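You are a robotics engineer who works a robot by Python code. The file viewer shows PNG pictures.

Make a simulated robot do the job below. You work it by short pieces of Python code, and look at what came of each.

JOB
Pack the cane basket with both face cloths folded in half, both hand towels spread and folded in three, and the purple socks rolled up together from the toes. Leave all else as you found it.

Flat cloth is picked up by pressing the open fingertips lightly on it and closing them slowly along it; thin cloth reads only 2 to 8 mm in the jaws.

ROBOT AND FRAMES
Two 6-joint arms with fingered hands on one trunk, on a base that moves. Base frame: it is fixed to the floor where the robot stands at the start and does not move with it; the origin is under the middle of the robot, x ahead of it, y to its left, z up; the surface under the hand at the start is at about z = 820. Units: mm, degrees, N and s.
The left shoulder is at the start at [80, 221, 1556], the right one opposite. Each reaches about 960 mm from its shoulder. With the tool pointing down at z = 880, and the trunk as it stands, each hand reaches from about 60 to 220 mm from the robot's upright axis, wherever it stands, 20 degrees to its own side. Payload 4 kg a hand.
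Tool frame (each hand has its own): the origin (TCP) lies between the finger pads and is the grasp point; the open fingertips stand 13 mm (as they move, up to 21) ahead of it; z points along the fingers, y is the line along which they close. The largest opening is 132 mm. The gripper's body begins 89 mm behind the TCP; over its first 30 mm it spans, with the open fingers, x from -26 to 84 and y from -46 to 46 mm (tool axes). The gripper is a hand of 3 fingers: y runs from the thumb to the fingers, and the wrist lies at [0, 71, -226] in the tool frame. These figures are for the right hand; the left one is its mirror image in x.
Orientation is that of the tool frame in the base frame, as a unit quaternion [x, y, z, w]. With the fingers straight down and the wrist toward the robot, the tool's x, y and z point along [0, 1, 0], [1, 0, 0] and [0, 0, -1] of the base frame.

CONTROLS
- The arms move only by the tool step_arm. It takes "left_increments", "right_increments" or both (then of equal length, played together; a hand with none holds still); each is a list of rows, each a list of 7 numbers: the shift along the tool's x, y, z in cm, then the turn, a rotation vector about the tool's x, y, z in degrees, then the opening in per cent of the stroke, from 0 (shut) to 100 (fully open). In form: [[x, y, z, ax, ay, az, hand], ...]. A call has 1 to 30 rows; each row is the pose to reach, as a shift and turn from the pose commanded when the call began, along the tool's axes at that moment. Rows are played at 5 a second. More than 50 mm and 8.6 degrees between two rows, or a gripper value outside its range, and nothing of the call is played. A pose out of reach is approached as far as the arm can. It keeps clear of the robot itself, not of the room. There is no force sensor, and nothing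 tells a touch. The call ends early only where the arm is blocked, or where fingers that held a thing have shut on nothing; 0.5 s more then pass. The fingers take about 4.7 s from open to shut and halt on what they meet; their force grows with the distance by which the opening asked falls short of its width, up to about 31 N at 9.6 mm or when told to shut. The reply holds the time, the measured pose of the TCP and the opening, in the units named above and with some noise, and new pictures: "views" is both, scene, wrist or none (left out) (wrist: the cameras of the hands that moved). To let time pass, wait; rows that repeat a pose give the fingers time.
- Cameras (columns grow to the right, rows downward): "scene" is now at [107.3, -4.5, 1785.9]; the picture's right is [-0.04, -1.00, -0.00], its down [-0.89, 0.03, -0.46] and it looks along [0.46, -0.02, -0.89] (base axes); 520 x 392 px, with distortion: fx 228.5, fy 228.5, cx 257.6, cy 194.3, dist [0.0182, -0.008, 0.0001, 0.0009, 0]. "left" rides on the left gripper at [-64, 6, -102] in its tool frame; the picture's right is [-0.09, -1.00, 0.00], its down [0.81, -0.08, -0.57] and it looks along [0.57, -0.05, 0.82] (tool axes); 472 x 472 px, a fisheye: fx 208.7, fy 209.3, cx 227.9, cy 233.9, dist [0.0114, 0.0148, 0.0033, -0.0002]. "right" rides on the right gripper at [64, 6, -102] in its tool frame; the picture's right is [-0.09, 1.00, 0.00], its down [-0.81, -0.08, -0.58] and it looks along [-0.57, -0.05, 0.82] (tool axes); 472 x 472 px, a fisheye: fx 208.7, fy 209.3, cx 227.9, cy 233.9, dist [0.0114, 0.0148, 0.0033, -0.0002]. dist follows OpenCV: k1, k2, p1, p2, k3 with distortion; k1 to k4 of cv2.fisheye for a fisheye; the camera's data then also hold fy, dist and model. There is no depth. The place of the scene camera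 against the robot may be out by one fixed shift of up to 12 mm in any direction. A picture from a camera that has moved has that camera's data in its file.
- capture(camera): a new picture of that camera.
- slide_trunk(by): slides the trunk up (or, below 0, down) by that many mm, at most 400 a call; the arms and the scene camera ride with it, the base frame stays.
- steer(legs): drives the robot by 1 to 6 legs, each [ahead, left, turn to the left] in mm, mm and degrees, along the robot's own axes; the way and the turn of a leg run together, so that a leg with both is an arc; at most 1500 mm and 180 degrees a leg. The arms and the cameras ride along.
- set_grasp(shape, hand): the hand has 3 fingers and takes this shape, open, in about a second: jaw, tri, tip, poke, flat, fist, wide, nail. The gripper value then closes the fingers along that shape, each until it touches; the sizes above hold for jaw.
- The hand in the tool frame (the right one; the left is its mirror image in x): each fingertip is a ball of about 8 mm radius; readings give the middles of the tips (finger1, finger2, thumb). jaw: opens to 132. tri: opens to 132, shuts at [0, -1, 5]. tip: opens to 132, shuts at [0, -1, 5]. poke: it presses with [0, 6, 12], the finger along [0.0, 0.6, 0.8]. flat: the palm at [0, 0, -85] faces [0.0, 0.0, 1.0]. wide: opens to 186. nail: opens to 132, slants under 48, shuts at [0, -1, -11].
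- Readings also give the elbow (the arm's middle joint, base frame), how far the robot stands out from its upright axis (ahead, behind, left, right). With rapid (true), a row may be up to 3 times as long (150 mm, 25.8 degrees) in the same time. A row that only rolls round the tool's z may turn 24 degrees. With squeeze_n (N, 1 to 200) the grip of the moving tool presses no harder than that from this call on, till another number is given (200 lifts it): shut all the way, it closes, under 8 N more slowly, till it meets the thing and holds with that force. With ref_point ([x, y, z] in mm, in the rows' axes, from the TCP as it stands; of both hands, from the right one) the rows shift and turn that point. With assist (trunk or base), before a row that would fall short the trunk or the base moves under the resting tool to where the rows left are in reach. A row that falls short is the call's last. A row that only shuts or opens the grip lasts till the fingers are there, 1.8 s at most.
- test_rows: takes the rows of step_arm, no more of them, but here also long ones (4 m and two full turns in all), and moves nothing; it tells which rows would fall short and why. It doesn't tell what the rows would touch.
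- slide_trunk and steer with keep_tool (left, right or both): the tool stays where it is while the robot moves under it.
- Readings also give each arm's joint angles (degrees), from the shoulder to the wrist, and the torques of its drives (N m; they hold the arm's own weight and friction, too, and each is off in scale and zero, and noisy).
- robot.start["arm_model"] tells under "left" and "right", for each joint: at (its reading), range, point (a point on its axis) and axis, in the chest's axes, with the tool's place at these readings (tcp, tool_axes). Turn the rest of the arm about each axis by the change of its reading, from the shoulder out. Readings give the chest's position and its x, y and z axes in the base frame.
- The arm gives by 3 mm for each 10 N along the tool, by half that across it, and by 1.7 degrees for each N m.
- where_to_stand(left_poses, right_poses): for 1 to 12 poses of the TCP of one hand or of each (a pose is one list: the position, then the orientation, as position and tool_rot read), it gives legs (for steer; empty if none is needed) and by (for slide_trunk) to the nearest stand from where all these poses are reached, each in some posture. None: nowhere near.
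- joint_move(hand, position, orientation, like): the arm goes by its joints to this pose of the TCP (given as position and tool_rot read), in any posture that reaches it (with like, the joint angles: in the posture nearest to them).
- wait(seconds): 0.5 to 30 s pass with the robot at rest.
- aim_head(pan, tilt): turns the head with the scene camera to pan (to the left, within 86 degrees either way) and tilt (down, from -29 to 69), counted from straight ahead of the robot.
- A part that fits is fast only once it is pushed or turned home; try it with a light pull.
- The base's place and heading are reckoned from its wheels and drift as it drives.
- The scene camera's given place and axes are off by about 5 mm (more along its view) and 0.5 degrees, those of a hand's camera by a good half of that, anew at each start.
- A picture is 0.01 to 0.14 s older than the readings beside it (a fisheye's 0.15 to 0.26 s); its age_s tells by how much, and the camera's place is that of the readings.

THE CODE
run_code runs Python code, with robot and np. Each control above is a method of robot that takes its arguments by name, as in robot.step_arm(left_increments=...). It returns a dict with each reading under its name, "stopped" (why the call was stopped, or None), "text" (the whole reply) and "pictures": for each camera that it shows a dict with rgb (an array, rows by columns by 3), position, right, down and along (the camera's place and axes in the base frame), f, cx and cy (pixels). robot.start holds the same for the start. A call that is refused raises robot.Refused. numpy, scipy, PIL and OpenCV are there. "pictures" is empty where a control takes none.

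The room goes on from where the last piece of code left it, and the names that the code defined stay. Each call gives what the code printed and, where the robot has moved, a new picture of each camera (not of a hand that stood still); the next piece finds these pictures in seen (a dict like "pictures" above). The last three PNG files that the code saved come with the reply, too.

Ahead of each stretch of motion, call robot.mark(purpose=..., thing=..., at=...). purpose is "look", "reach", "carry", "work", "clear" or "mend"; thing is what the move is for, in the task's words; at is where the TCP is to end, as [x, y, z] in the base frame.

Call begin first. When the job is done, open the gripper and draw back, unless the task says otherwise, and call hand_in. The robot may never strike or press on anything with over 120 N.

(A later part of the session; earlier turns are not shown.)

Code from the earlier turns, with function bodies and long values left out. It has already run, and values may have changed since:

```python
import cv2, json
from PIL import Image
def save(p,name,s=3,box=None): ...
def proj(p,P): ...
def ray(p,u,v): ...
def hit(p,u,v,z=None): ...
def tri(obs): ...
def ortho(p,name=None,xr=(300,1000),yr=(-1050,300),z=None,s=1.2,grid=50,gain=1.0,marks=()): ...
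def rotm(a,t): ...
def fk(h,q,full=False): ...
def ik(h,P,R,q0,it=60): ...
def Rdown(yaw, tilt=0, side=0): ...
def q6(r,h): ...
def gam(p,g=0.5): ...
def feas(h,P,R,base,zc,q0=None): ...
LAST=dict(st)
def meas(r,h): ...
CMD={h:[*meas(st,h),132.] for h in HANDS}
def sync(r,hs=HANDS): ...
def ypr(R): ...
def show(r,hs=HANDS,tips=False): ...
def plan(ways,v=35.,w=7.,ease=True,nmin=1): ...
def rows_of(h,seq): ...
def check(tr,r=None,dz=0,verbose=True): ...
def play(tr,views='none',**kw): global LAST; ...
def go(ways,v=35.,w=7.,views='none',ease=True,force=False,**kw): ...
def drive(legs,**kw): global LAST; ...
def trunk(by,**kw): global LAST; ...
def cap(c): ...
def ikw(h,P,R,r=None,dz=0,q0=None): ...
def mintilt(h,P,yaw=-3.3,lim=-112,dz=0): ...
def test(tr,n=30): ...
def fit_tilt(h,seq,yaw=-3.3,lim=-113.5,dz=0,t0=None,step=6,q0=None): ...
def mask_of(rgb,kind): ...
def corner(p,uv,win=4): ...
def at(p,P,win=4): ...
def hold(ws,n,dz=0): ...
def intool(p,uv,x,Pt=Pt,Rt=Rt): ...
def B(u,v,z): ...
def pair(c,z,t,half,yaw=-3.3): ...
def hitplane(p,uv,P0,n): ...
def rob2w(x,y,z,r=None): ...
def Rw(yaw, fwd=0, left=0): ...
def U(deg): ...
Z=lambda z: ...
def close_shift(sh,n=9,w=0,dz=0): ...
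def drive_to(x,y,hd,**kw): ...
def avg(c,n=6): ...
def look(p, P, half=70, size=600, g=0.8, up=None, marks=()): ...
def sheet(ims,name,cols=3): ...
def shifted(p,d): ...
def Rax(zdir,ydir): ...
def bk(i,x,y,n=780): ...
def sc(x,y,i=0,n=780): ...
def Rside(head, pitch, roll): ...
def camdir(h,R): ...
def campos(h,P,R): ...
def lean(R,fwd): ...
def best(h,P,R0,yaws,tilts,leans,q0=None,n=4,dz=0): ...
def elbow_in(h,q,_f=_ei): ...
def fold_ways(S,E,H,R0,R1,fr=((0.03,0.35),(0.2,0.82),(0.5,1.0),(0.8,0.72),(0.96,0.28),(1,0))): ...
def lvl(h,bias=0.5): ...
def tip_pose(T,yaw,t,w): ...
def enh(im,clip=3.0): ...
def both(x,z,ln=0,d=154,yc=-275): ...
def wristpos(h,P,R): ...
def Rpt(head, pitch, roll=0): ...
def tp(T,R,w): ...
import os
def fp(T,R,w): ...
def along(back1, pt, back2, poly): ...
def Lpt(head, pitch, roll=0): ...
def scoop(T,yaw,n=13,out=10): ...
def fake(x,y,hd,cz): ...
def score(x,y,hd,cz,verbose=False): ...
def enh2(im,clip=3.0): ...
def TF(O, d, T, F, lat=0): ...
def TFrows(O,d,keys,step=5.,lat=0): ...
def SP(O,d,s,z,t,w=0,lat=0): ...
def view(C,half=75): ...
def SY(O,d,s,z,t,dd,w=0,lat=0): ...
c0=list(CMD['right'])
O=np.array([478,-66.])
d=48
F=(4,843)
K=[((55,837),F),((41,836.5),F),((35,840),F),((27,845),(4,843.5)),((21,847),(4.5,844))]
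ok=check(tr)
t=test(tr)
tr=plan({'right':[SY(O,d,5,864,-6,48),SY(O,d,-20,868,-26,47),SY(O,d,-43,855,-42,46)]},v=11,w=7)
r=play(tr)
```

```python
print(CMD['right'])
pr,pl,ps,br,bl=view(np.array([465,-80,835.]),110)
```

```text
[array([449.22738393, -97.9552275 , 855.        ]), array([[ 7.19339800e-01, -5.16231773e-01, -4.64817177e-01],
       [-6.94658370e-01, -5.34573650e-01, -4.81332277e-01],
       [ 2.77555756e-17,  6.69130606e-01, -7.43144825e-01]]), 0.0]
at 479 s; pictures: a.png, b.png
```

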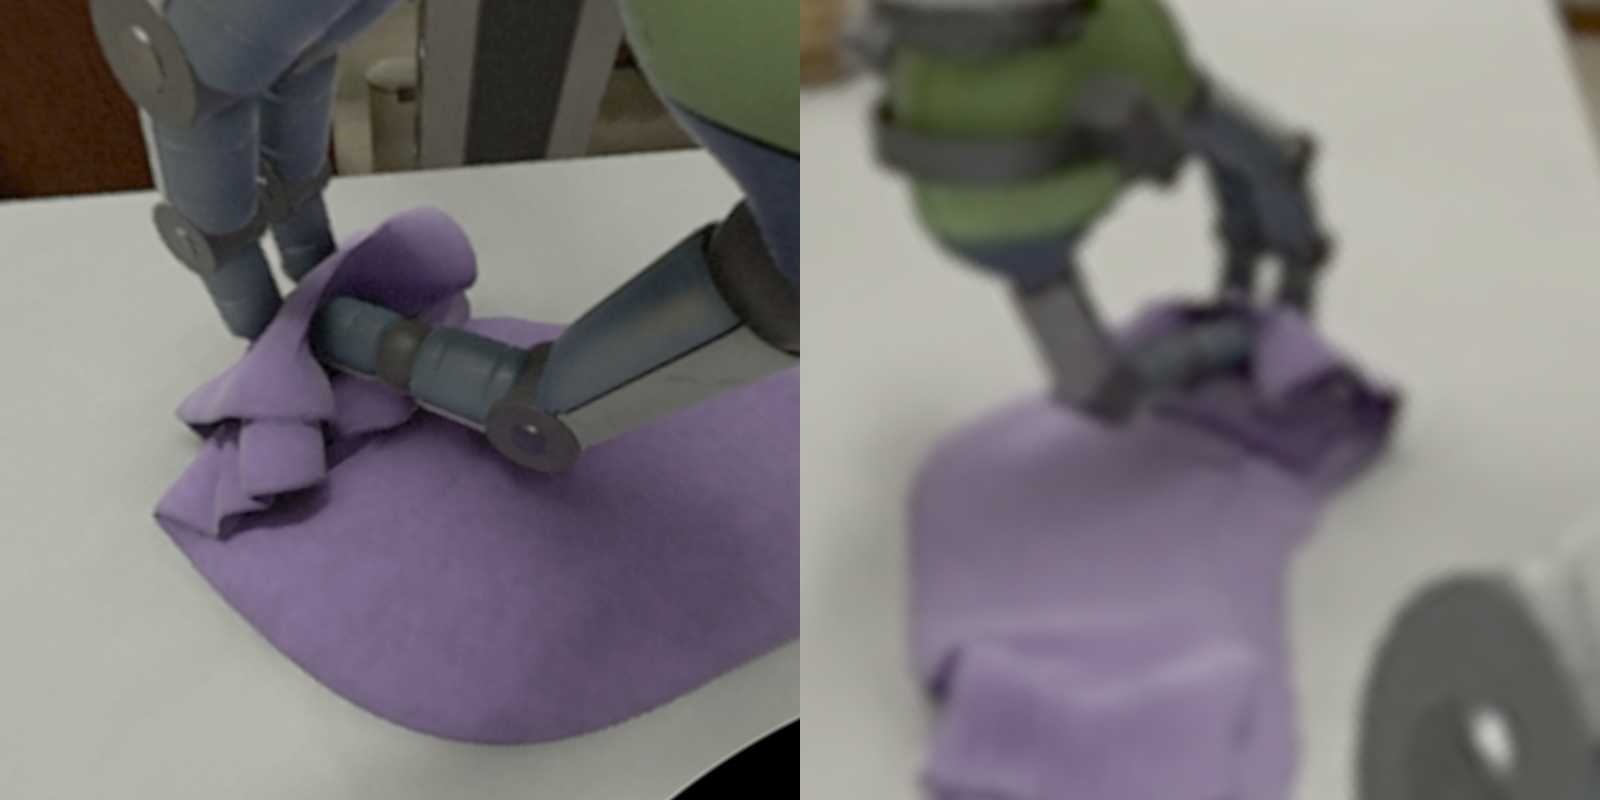

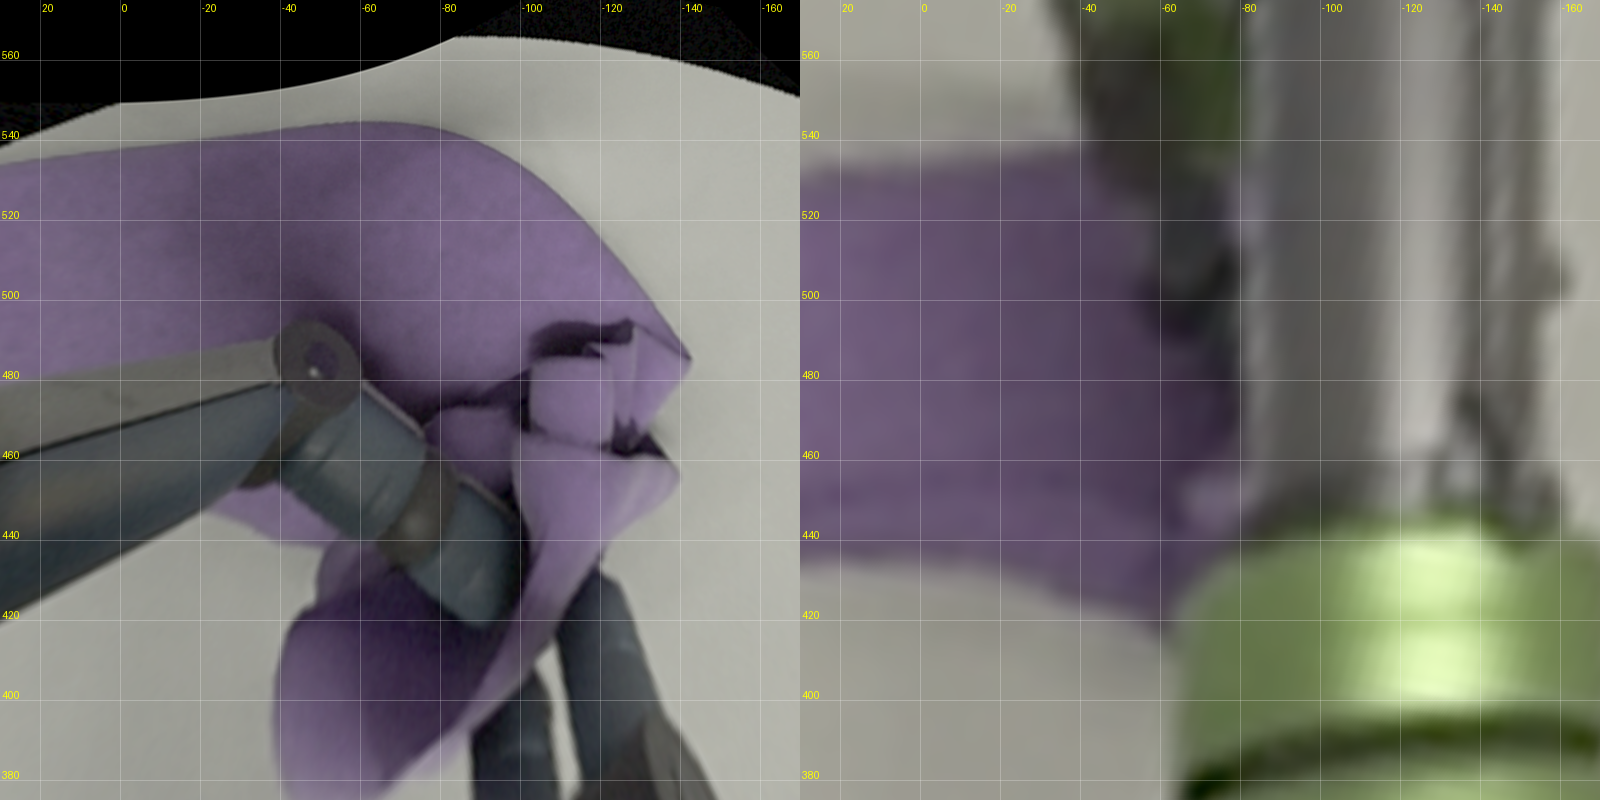

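```python
Image.fromarray(gam(pr,0.55)).resize((944,944),Image.BICUBIC).save('a.png')
Image.fromarray(gam(pl,0.6)).resize((944,944),Image.BICUBIC).save('b.png')
Image.fromarray(gam(ps,0.7)).resize((1300,980),Image.BICUBIC).save('c.png')
print(pr['position'],pl['position'],ps['position'])
print(LAST['text'][:2500])
```

```text
[540.7 -96.9 934.8] [ 465.4  494.5 1099.1] [  58.8  178.6 1644.4]
time_s: 472.7
left_position: [438.3, 450.8, 990.2]
left_tool_rot: [-0.181, 0.97, -0.094, 0.133]
left_width: 33.9
left_shape: jaw
left_fingertips: [[-12.7, 25.7, 5.0], [11.9, 26.1, 4.5], [0.1, -27.5, 4.5]]
left_joint angles: [35.1, -4.9, 0.0, 127.3, 57.1, -104.2, 103.7]
left_joint torques: [1.13, 6.2, -1.03, 7.12, 0.51, 0.34, -0.08]
left_elbow: [71.0, 405.0, 1038.0]
right_position: [449.5, -98.3, 855.0]
right_tool_rot: [0.866, -0.348, -0.137, 0.331]
right_width: 13.8
right_shape: jaw
right_fingertips: [[12.0, 12.1, 4.3], [-12.0, 11.8, 4.3], [-0.6, -7.4, 0.6]]
right_joint angles: [-8.8, 20.9, 0.0, 74.4, -1.1, -96.8, 134.4]
right_joint torques: [-0.4, 14.64, 0.67, 8.67, -0.22, -0.31, 0.06]
right_elbow: [172.0, -33.0, 1078.0]
right joints allow a turn about the tool's z of: [40.0, -40.0]
trunk travel left (down, up): [-667.0, 173.0]
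robot x, y, heading: [-47.5, 198.7, -8.2]
stands out: [650.0, 290.0, 470.0, 300.0]
chest position: [-41.4, 195.7, 1414.3]
chest axes: [[0.9899, -0.142, -0.0022], [0.142, 0.9899, -0.0005], [0.0022, 0.0002, 1.0]]
head pan, tilt: [-2.2, 62.3]
at 479 s; pictures: a.png, b.png, c.png
```

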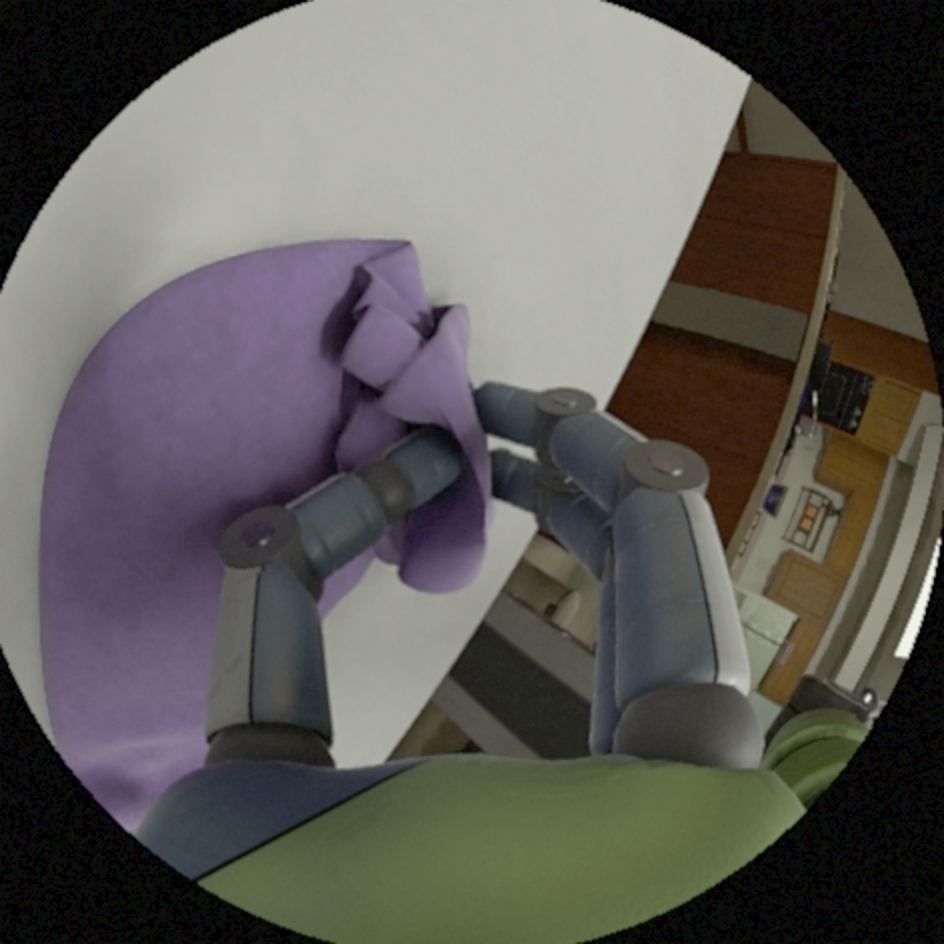

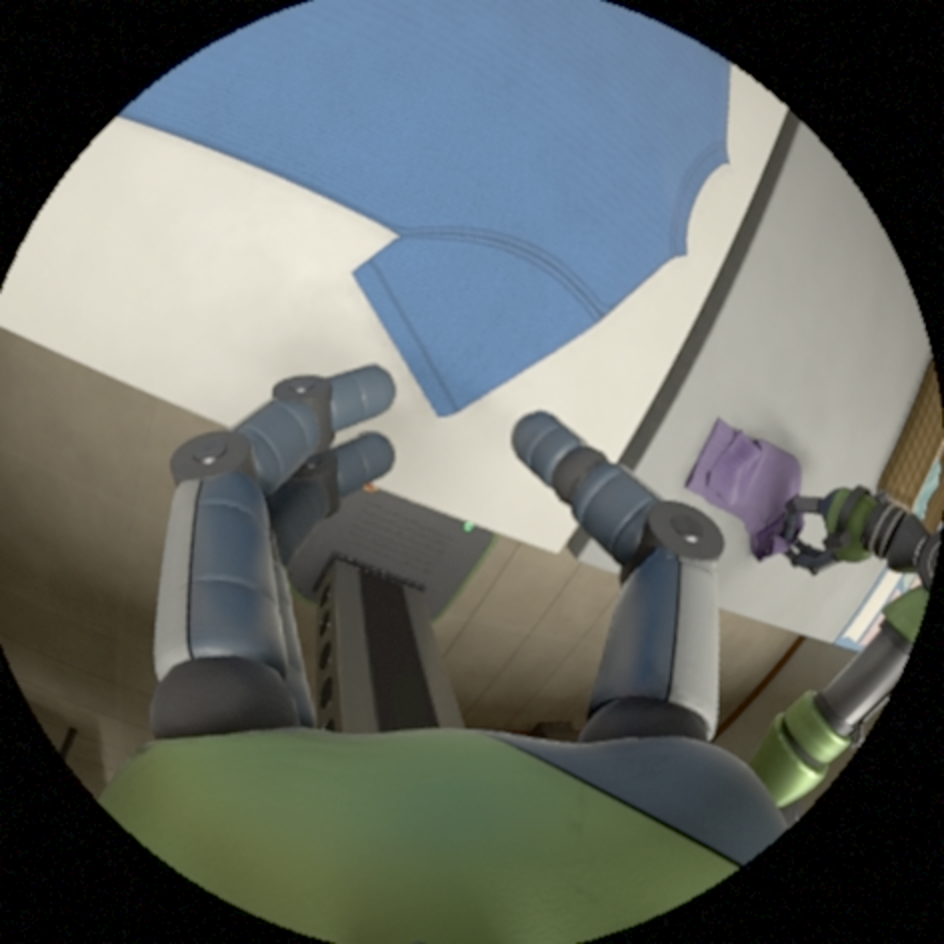

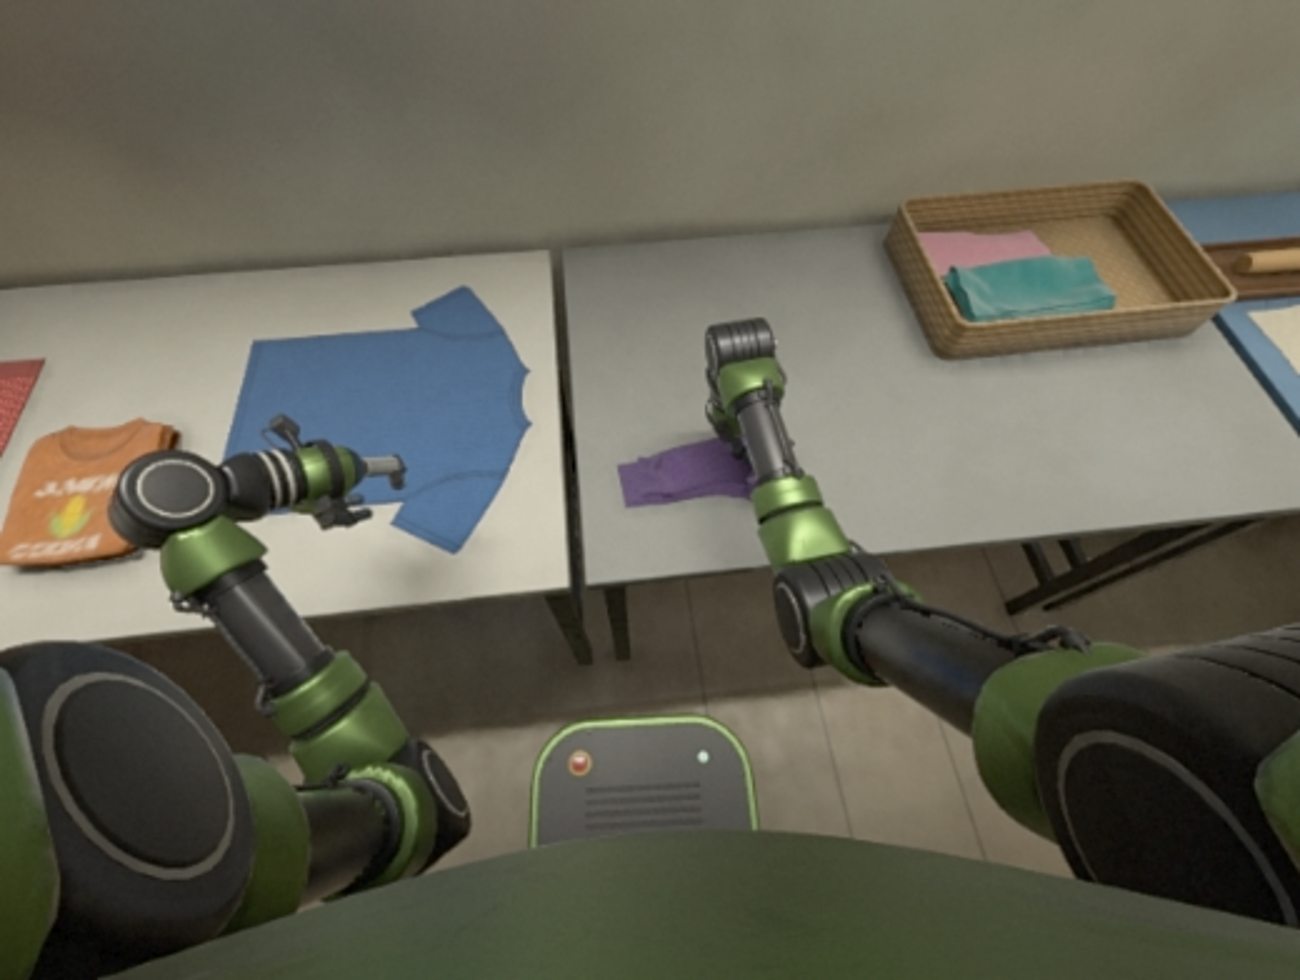

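```python
O=np.array([449.2,-98.0]);d=46
keys=[((3.5,845.8),(-9.5,857.5)),((14,847),(1,858.7)),((35,850),(6,861)),((61,853),(17,858)),((69,862),(20,864)),((70,880),(14,884))]
rows=TFrows(O,d,keys,step=5.)
tr={'right':rows};print(len(rows),test(tr))
robot.mark(purpose='work',thing='purple socks',at=[float(x) for x in rows[-1][0]])
r=play(tr);show(r)
pr,pl,ps,br,bl=view(np.array([465,-85,835.]),90)
```

```text
22 every row is in reach
right fingertips at the last pose, as now bent (base frame): [[479.0, -85.0, 883.0], [462.0, -69.0, 883.0], [484.0, -63.0, 886.0]]
t 484.3 stopped None base [-47.5, 198.7, -8.2] chest z 1414.3
  left [438.3 450.6 990.3] d [ 0.1  0.3 -0.6] (np.float64(109.6), [0.29, -0.13, -0.95]) w 33.9 q [35, -5, 127, 57, -104, 104] 
  right [479.9 -67.9 885.9] d [ 1.3 -0.3 -0.6] (np.float64(-133.9), [-0.06, -0.05, -1.0]) w 36.7 q [1, 10, 97, 29, -86, 128]
at 484 s; pictures: scene, right, a.png, b.png
```

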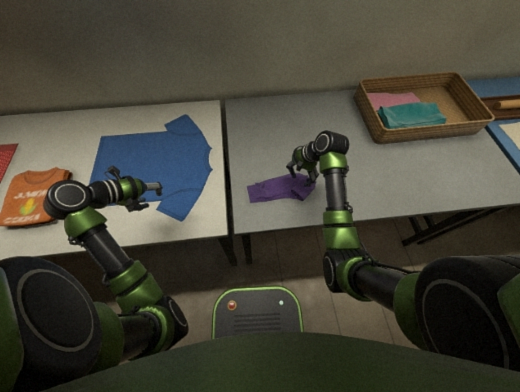

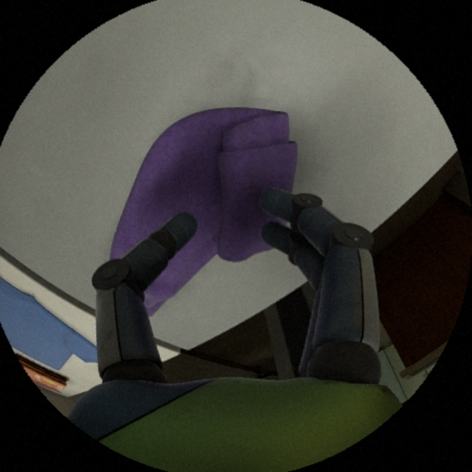

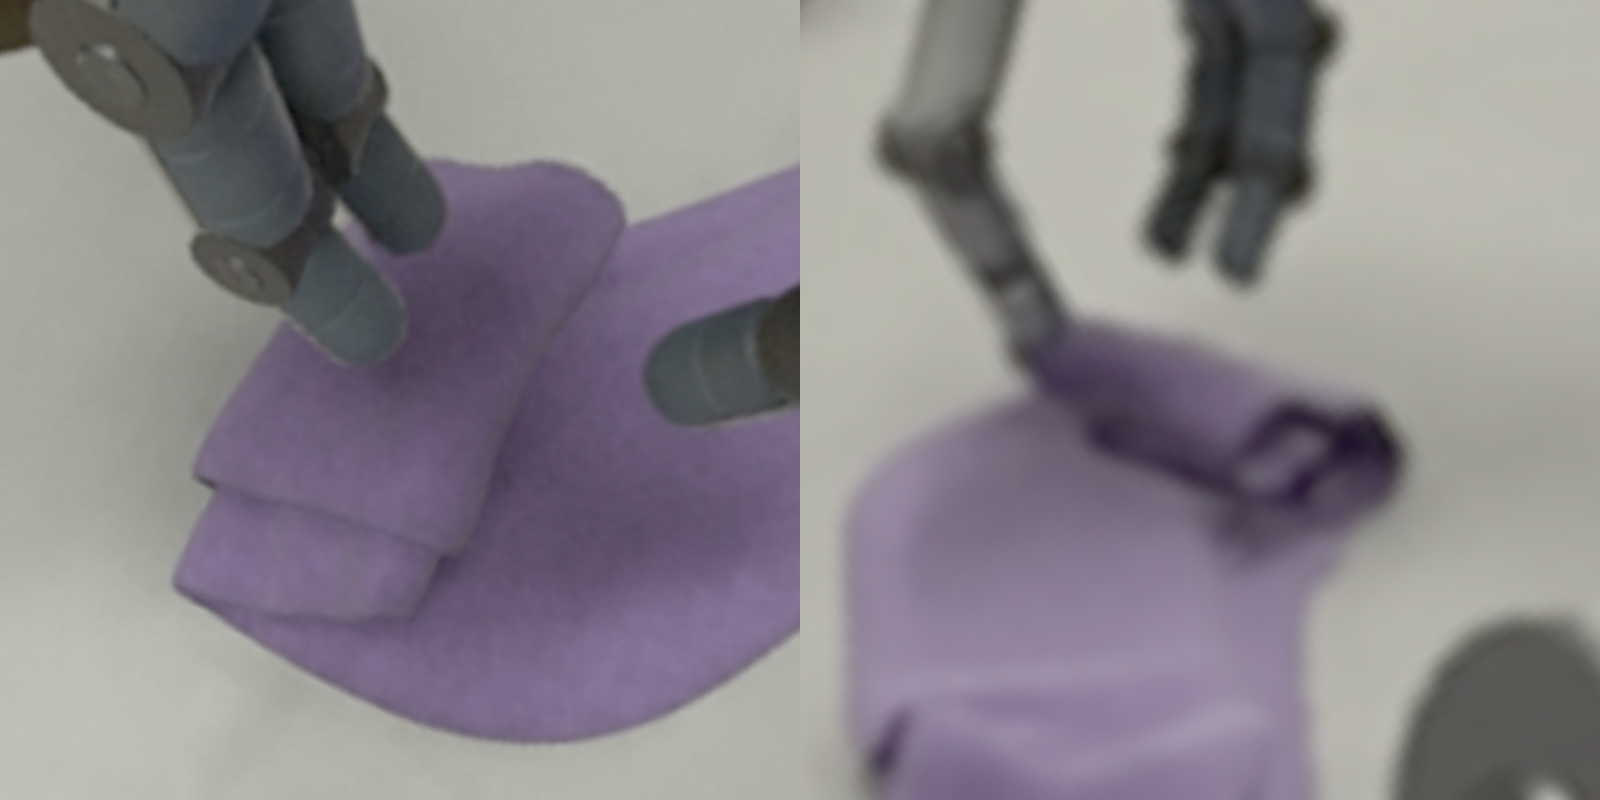

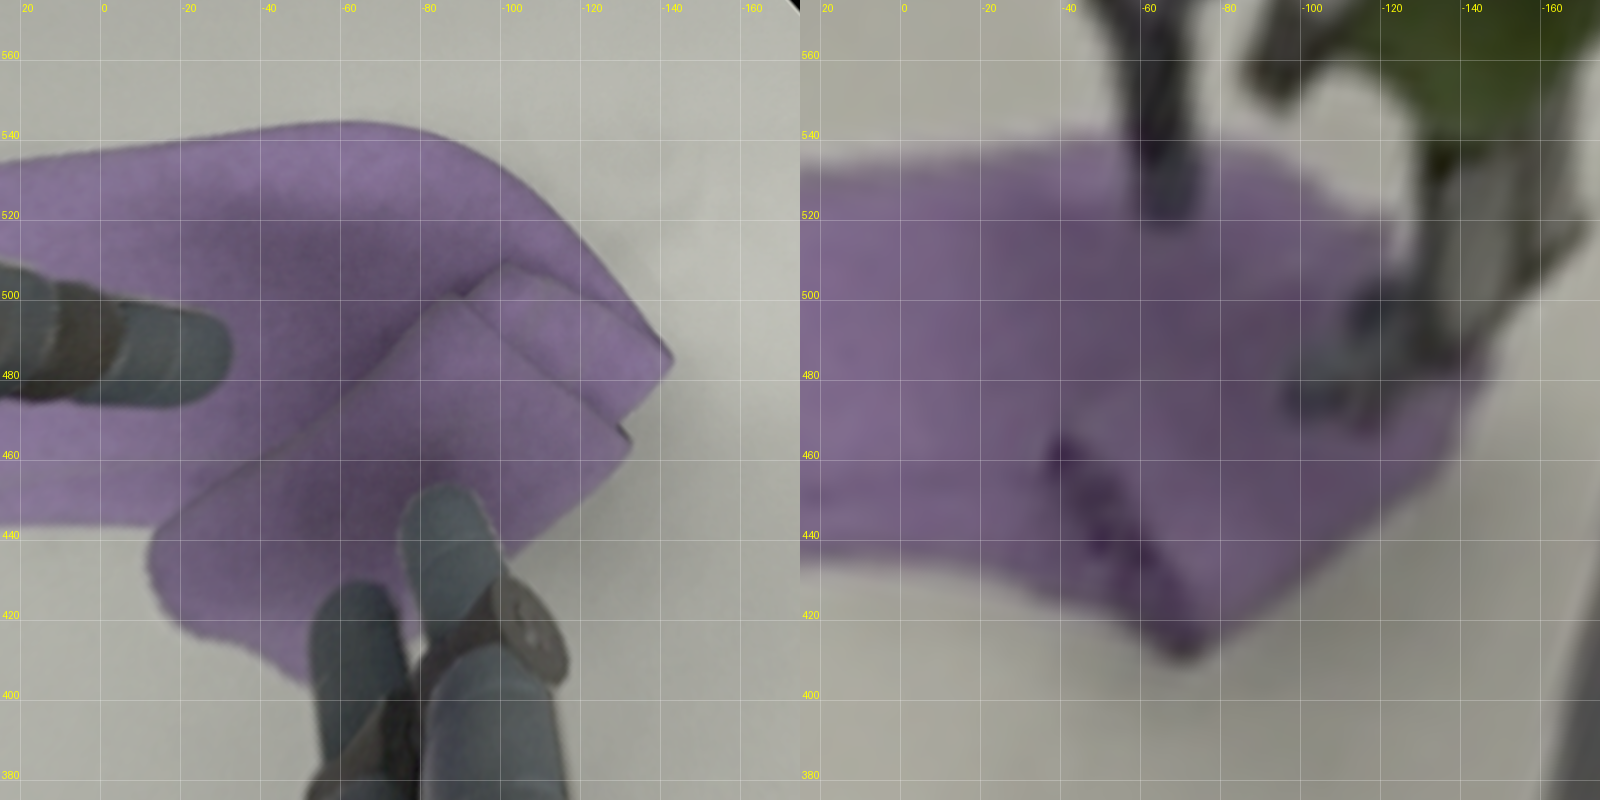

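```python
print(pr['position'])
for nm,uv in dict(lead_out=(460,555),trail_out=(197,470),lead_in=(412,615),trail_in=(175,587),lead_mid=(540,355),lead_left=(625,220),left_top=(545,162),left_back=(430,160),trail_mid=(280,335)).items():
    print(nm,[np.round(hit(*br(*uv),z=z)[:2]).tolist() for z in (830,840,850,860)])
a,bl2=look(pl,[450,-60,838],half=65,g=0.45,size=800)
psf=shifted(ps,[-7,-5,0])
b,bs=look(psf,[460,-70,838],half=100,g=0.5,size=800)
sheet([a,b],'a.png',2)
```

```text
[ 527.9 -111.5  987.8]
lead_out [[501.0, -86.0], [503.0, -88.0], [505.0, -90.0], [506.0, -91.0]]
trail_out [[461.0, -132.0], [465.0, -131.0], [470.0, -130.0], [474.0, -128.0]]
lead_in [[509.0, -101.0], [510.0, -101.0], [511.0, -102.0], [512.0, -103.0]]
trail_in [[484.0, -144.0], [487.0, -142.0], [490.0, -140.0], [493.0, -138.0]]
lead_mid [[465.0, -49.0], [469.0, -53.0], [473.0, -57.0], [477.0, -61.0]]
lead_left [[439.0, -10.0], [444.0, -16.0], [450.0, -23.0], [456.0, -29.0]]
left_top [[413.0, -20.0], [420.0, -26.0], [428.0, -32.0], [435.0, -38.0]]
left_back [[400.0, -49.0], [409.0, -53.0], [417.0, -57.0], [425.0, -61.0]]
trail_mid [[436.0, -104.0], [442.0, -105.0], [448.0, -105.0], [453.0, -106.0]]
at 484 s; pictures: a.png
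```

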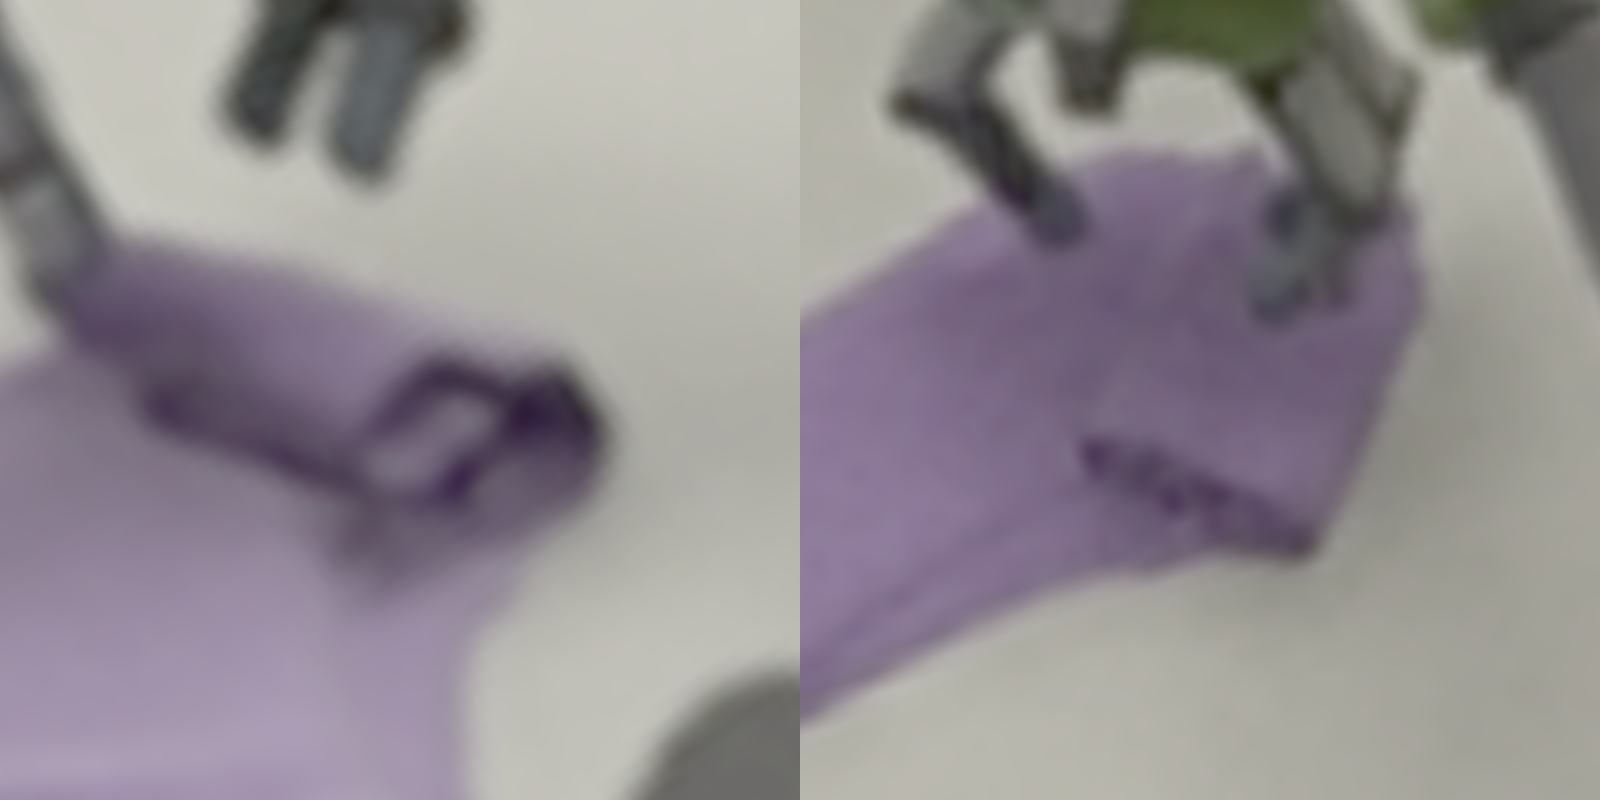

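```python
for nm,(l,s,rr) in dict(lead=((365,450),(285,445),(622,225)),top=((445,360),(330,445),(545,162)),back=((560,365),(450,495),(430,160)),trail=((605,440),(510,548),None)).items():
    o=[bl2(*l),bs(*s)]
    X,e=tri(o);print(nm,np.round(X),e,end=' | ')
    if rr: X,e=tri([bl2(*l),br(*rr)]);print(np.round(X),e,end=' | ');X,e=tri(o+[br(*rr)]);print(np.round(X),e,end='')
    print()
# fingertip check
for nm,l in dict(f2=(365,155),f1=(262,122)).items():
    p,u,v=bl2(*l);print(nm,np.round(hit(p,u,v,z=883)))
ortho(dict(psf,rgb=gam(psf,0.55)),'b.png',xr=(370,590),yr=(-180,190),z=826,s=4,grid=20)
```

```text
lead [458. -37. 842.] [2.8, 2.8] | [453. -23. 848.] [3.2, 3.2] | [455. -29. 850.] [5.9, 6.1, 5.0]
top [446. -43. 855.] [3.0, 3.0] | [440. -37. 858.] [4.8, 4.8] | [442. -40. 861.] [5.9, 4.2, 5.4]
back [425. -64. 843.] [2.2, 2.2] | [421. -56. 848.] [4.3, 4.3] | [422. -59. 850.] [5.5, 4.0, 4.7]
trail [416. -76. 823.] [0.9, 0.9] | 
f2 [456. -54. 883.]
f1 [472. -69. 883.]
at 484 s; pictures: b.png
```

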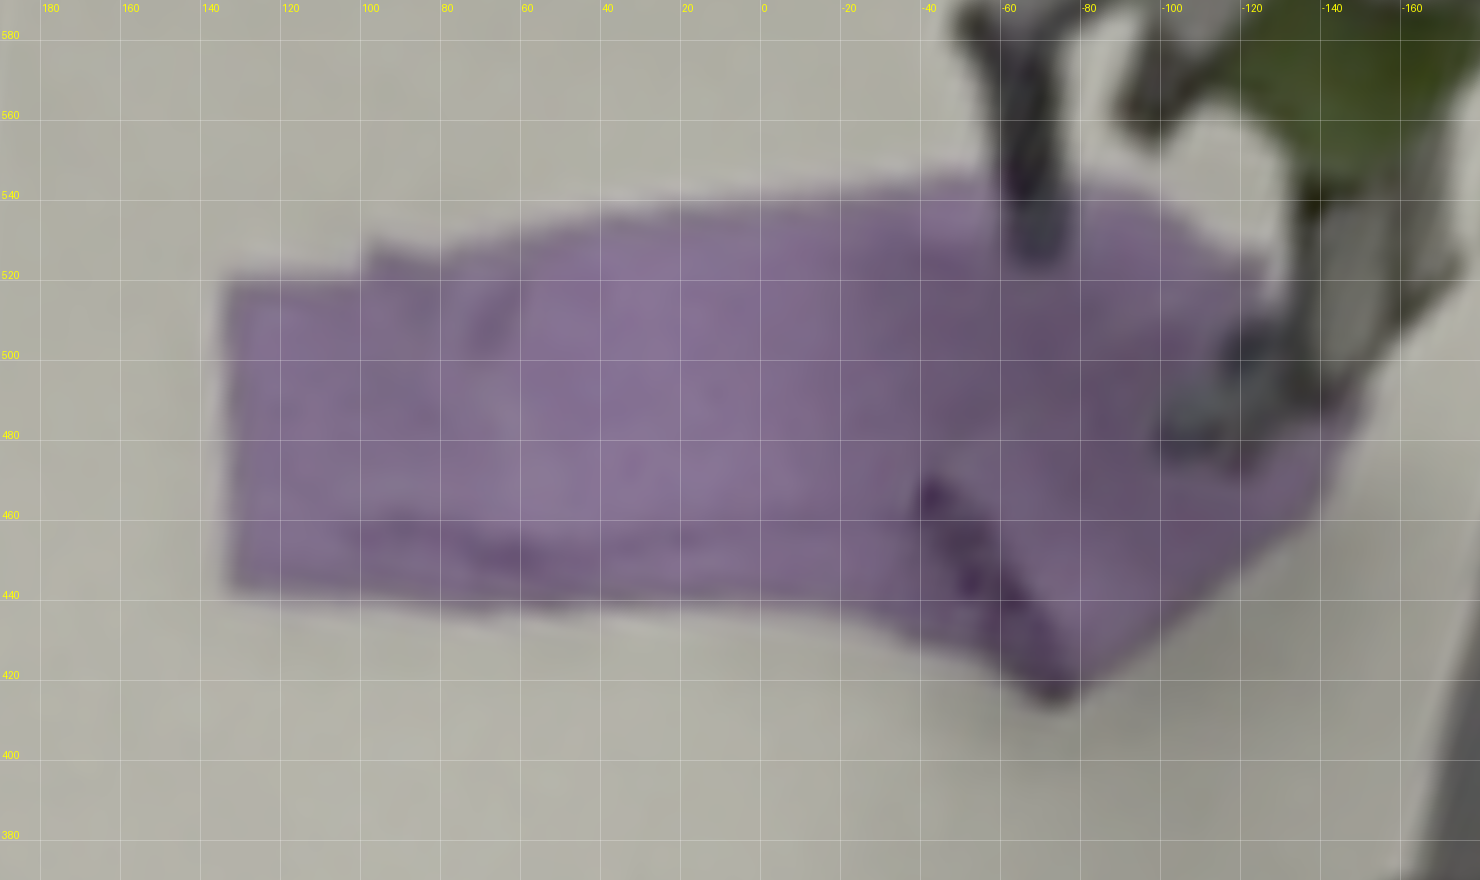

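```python
from scipy.spatial import ConvexHull
import itertools
def polypts(poly,st=4):
    P=np.array(poly,np.float32);X,Y=np.meshgrid(np.arange(380,580,st),np.arange(-180,180,st));Q=np.c_[X.ravel(),Y.ravel()].astype(float)
    return Q[[cv2.pointPolygonTest(P,(float(a),float(b)),False)>=0 for a,b in Q]]
low=polypts([(416,-72),(428,-50),(438,-20),(440,20),(438,70),(442,133),(520,133),(520,40),(523,-20),(527,-55),(520,-80),(495,-108),(465,-131)])
upp=polypts([(483,-145),(510,-122),(530,-102),(541,-80),(544,-60),(540,-20),(536,30),(527,80),(528,98),(452,98),(452,60),(457,0),(455,-35),(440,-70),(430,-88)])
core=polypts([(416,-72),(458,-33),(503,-88),(512,-101),(485,-144),(465,-131)])
def foldsim(hds,ts=(30,34,38),sq=(0,0,0)):
    pk=core.copy();tail=np.vstack([low,upp]);out=[]
    for hd,t,q in zip(hds,ts,sq):
        n=U(hd)[:2];c=(pk@n).max()+0.285*t-q
        m=tail@n<c;mv=np.vstack([pk,tail[m]]);tail=tail[~m]
        s=mv@n;s2=np.maximum(2*c-s,c+0.285*t);pk=mv+np.outer(s2-s,n);out.append((c,pk.copy(),tail.copy()))
    return out
res=[]
for h3 in range(40,76,5):
  for h4 in range(55,111,5):
    o=foldsim([h3,h4]);allp=np.vstack([o[-1][1],o[-1][2]]);rc=cv2.minAreaRect(o[-1][1].astype(np.float32));ra=cv2.minAreaRect(allp.astype(np.float32))
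    res.append((round(ConvexHull(allp).volume),h3,h4,np.round(rc[1]),np.round(ra[1]),round(o[0][0]),round(o[1][0])))
for x in sorted(res,key=lambda x:x[0])[:12]: print(x)
def drawsim(hds,**k):
    o=foldsim(hds,**k);ims=[]
    for c,pk,tail in o:
        im=np.full((500,800,3),255,np.uint8)
        for Q,col in((np.vstack([low,upp]),(225,225,225)),(tail,(120,120,255)),(pk,(200,60,200))):
            for x,y in Q: cv2.circle(im,(int((220-y)*2),int((610-x)*2)),3,col,-1)
        ims.append(im)
    return ims
sheet(drawsim([55,80])+drawsim([60,90])+drawsim([65,90]),'a.png',2)
```

```text
(10598, 45, 110, array([136.,  91.]), array([141.,  96.]), 308, -141)
(10711, 75, 105, array([117., 111.]), array([117., 118.]), 93, -67)
(10779, 75, 110, array([117., 113.]), array([119., 118.]), 93, -110)
(10909, 70, 105, array([132., 102.]), array([122., 119.]), 132, -73)
(10963, 40, 105, array([141.,  91.]), array([145.,  96.]), 338, -100)
(10964, 50, 110, array([137.,  98.]), array([144., 102.]), 277, -136)
(10978, 70, 100, array([122., 106.]), array([122., 114.]), 132, -34)
(11020, 75, 100, array([117., 110.]), array([117., 118.]), 93, -22)
(11025, 70, 95, array([122., 104.]), array([122., 112.]), 132, 11)
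(11026, 45, 105, array([137.,  87.]), array([142.,  96.]), 308, -102)
(11111, 70, 90, array([122., 104.]), array([122., 112.]), 132, 58)
(11296, 70, 110, array([131., 109.]), array([132., 114.]), 132, -112)
at 484 s; pictures: a.png
```

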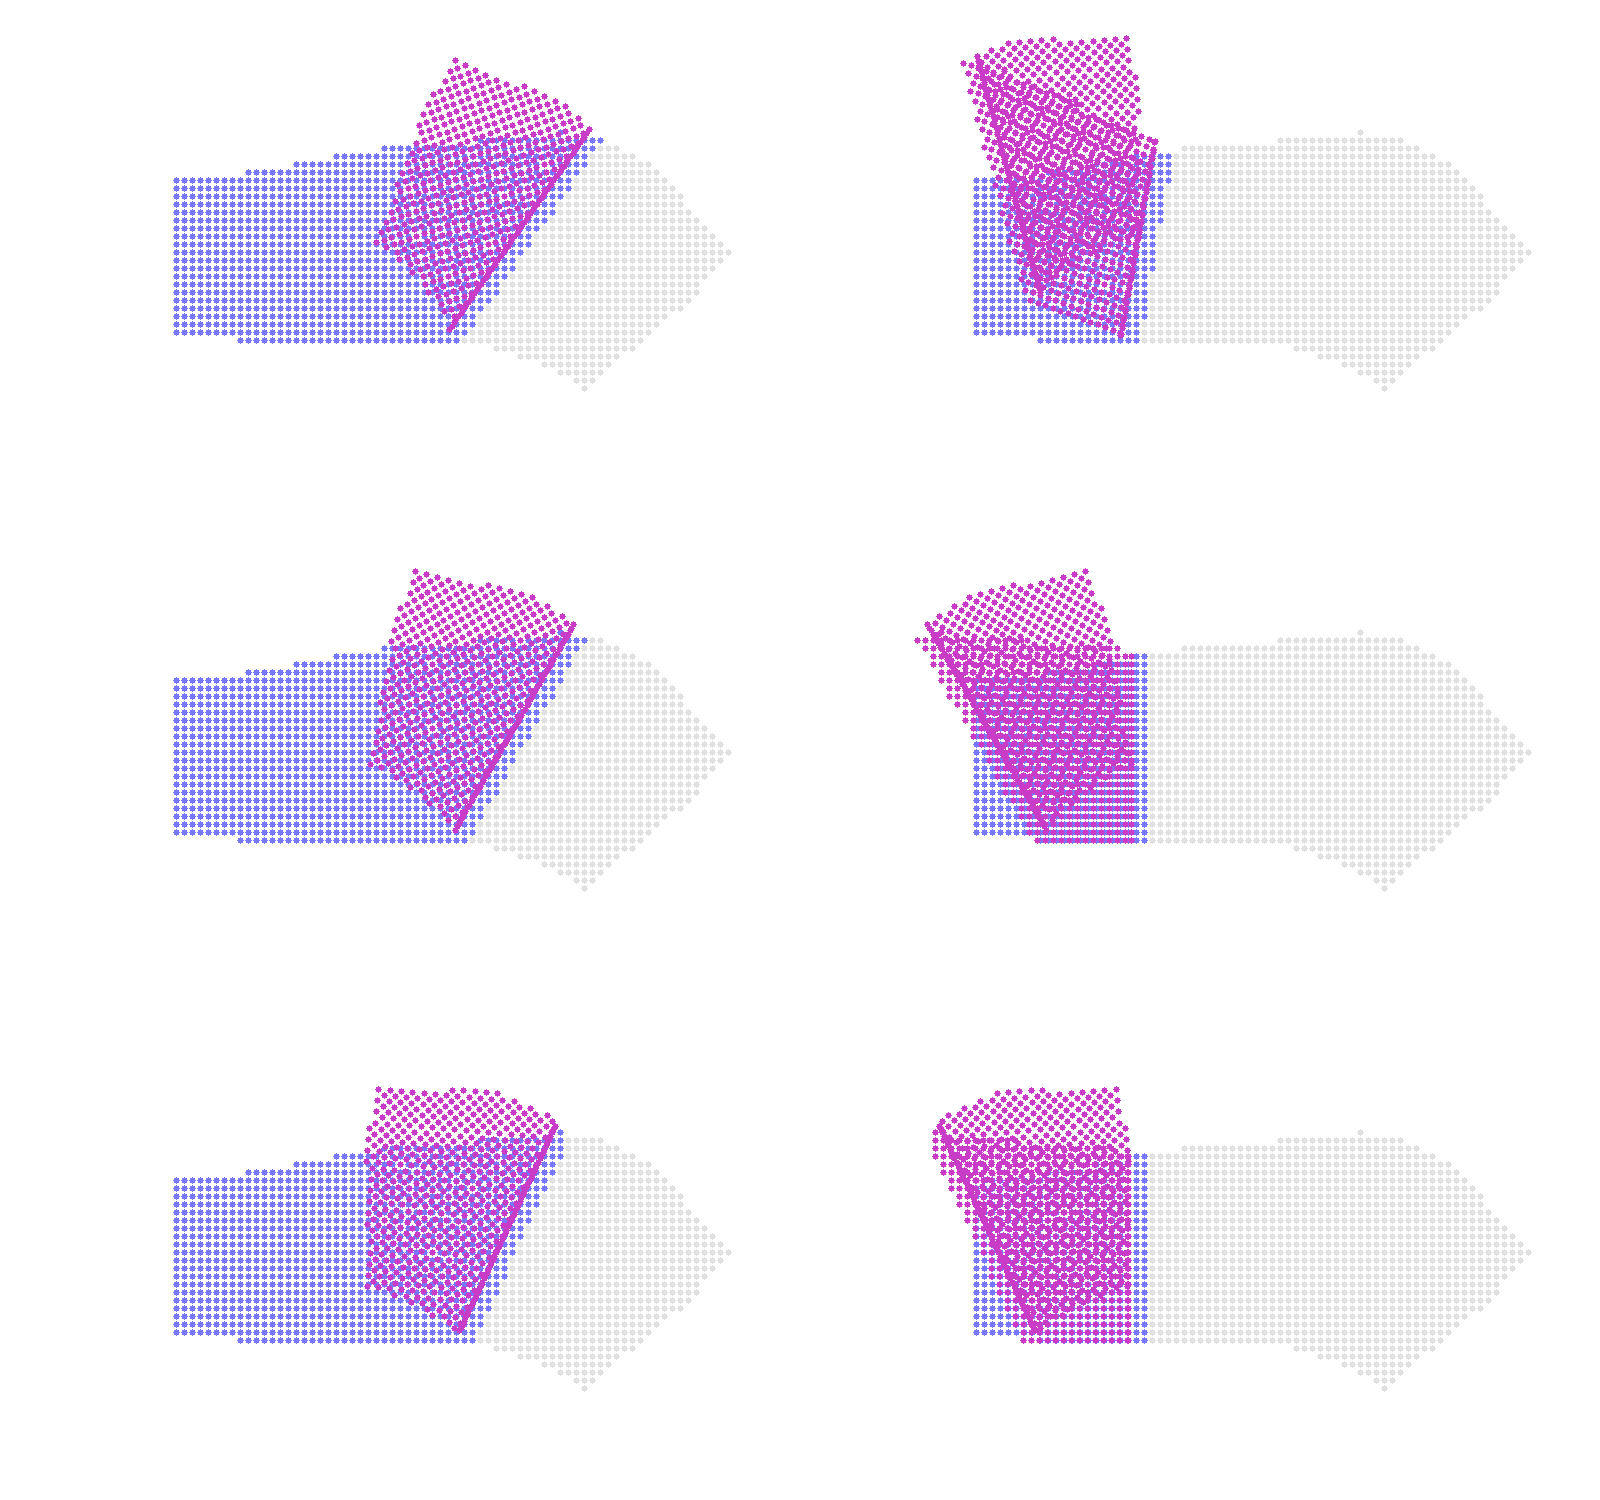

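```python
O=np.array([448.,-108.]);d=40
tr=plan({'right':[TF(O,d,(50,879),(-16,873)),TF(O,d,(45,862),(-22,847)),TF(O,d,(43,845),(-21,829.8))]},v=16,w=6)
keys=[((43,845),(-21,829.8)),((42,843.5),(-1,829.8)),((42,843),(7,835)),((41,843),(16,842)),((41,843),(24,846))]
tr['right']+=TFrows(O,d,keys,step=4.5)
tr['right']+=[tr['right'][-1]]
print(len(tr['right']),test(tr))
robot.mark(purpose='reach',thing='purple socks',at=[float(x) for x in tr['right'][-1][0]])
r=play(tr);show(r);print(r['right_fingertips'])
pr,pl,ps,br,bl=view(np.array([468,-85,840.]),85)
```

```text
21 every row is in reach
right fingertips at the last pose, as now bent (base frame): [[460.0, -114.0, 847.0], [445.0, -96.0, 847.0], [495.0, -69.0, 839.0]]
t 489.0 stopped None base [-47.5, 198.7, -8.2] chest z 1414.3
  left [438.  450.6 990.5] d [-0.2  0.3 -0.4] (np.float64(109.6), [0.29, -0.13, -0.95]) w 33.9 q [35, -5, 127, 57, -104, 104] 
  right [473.9 -86.8 848.8] d [ 0.4 -0.2 -0.1] (np.float64(-140.1), [-0.14, -0.11, -0.99]) w 15.9 q [1, 11, 90, 23, -82, 132] 
[[11.9, 12.3, 4.0], [-12.2, 13.9, 4.9], [-0.1, -9.5, 0.3]]
at 489 s; pictures: scene, right, a.png, b.png
```

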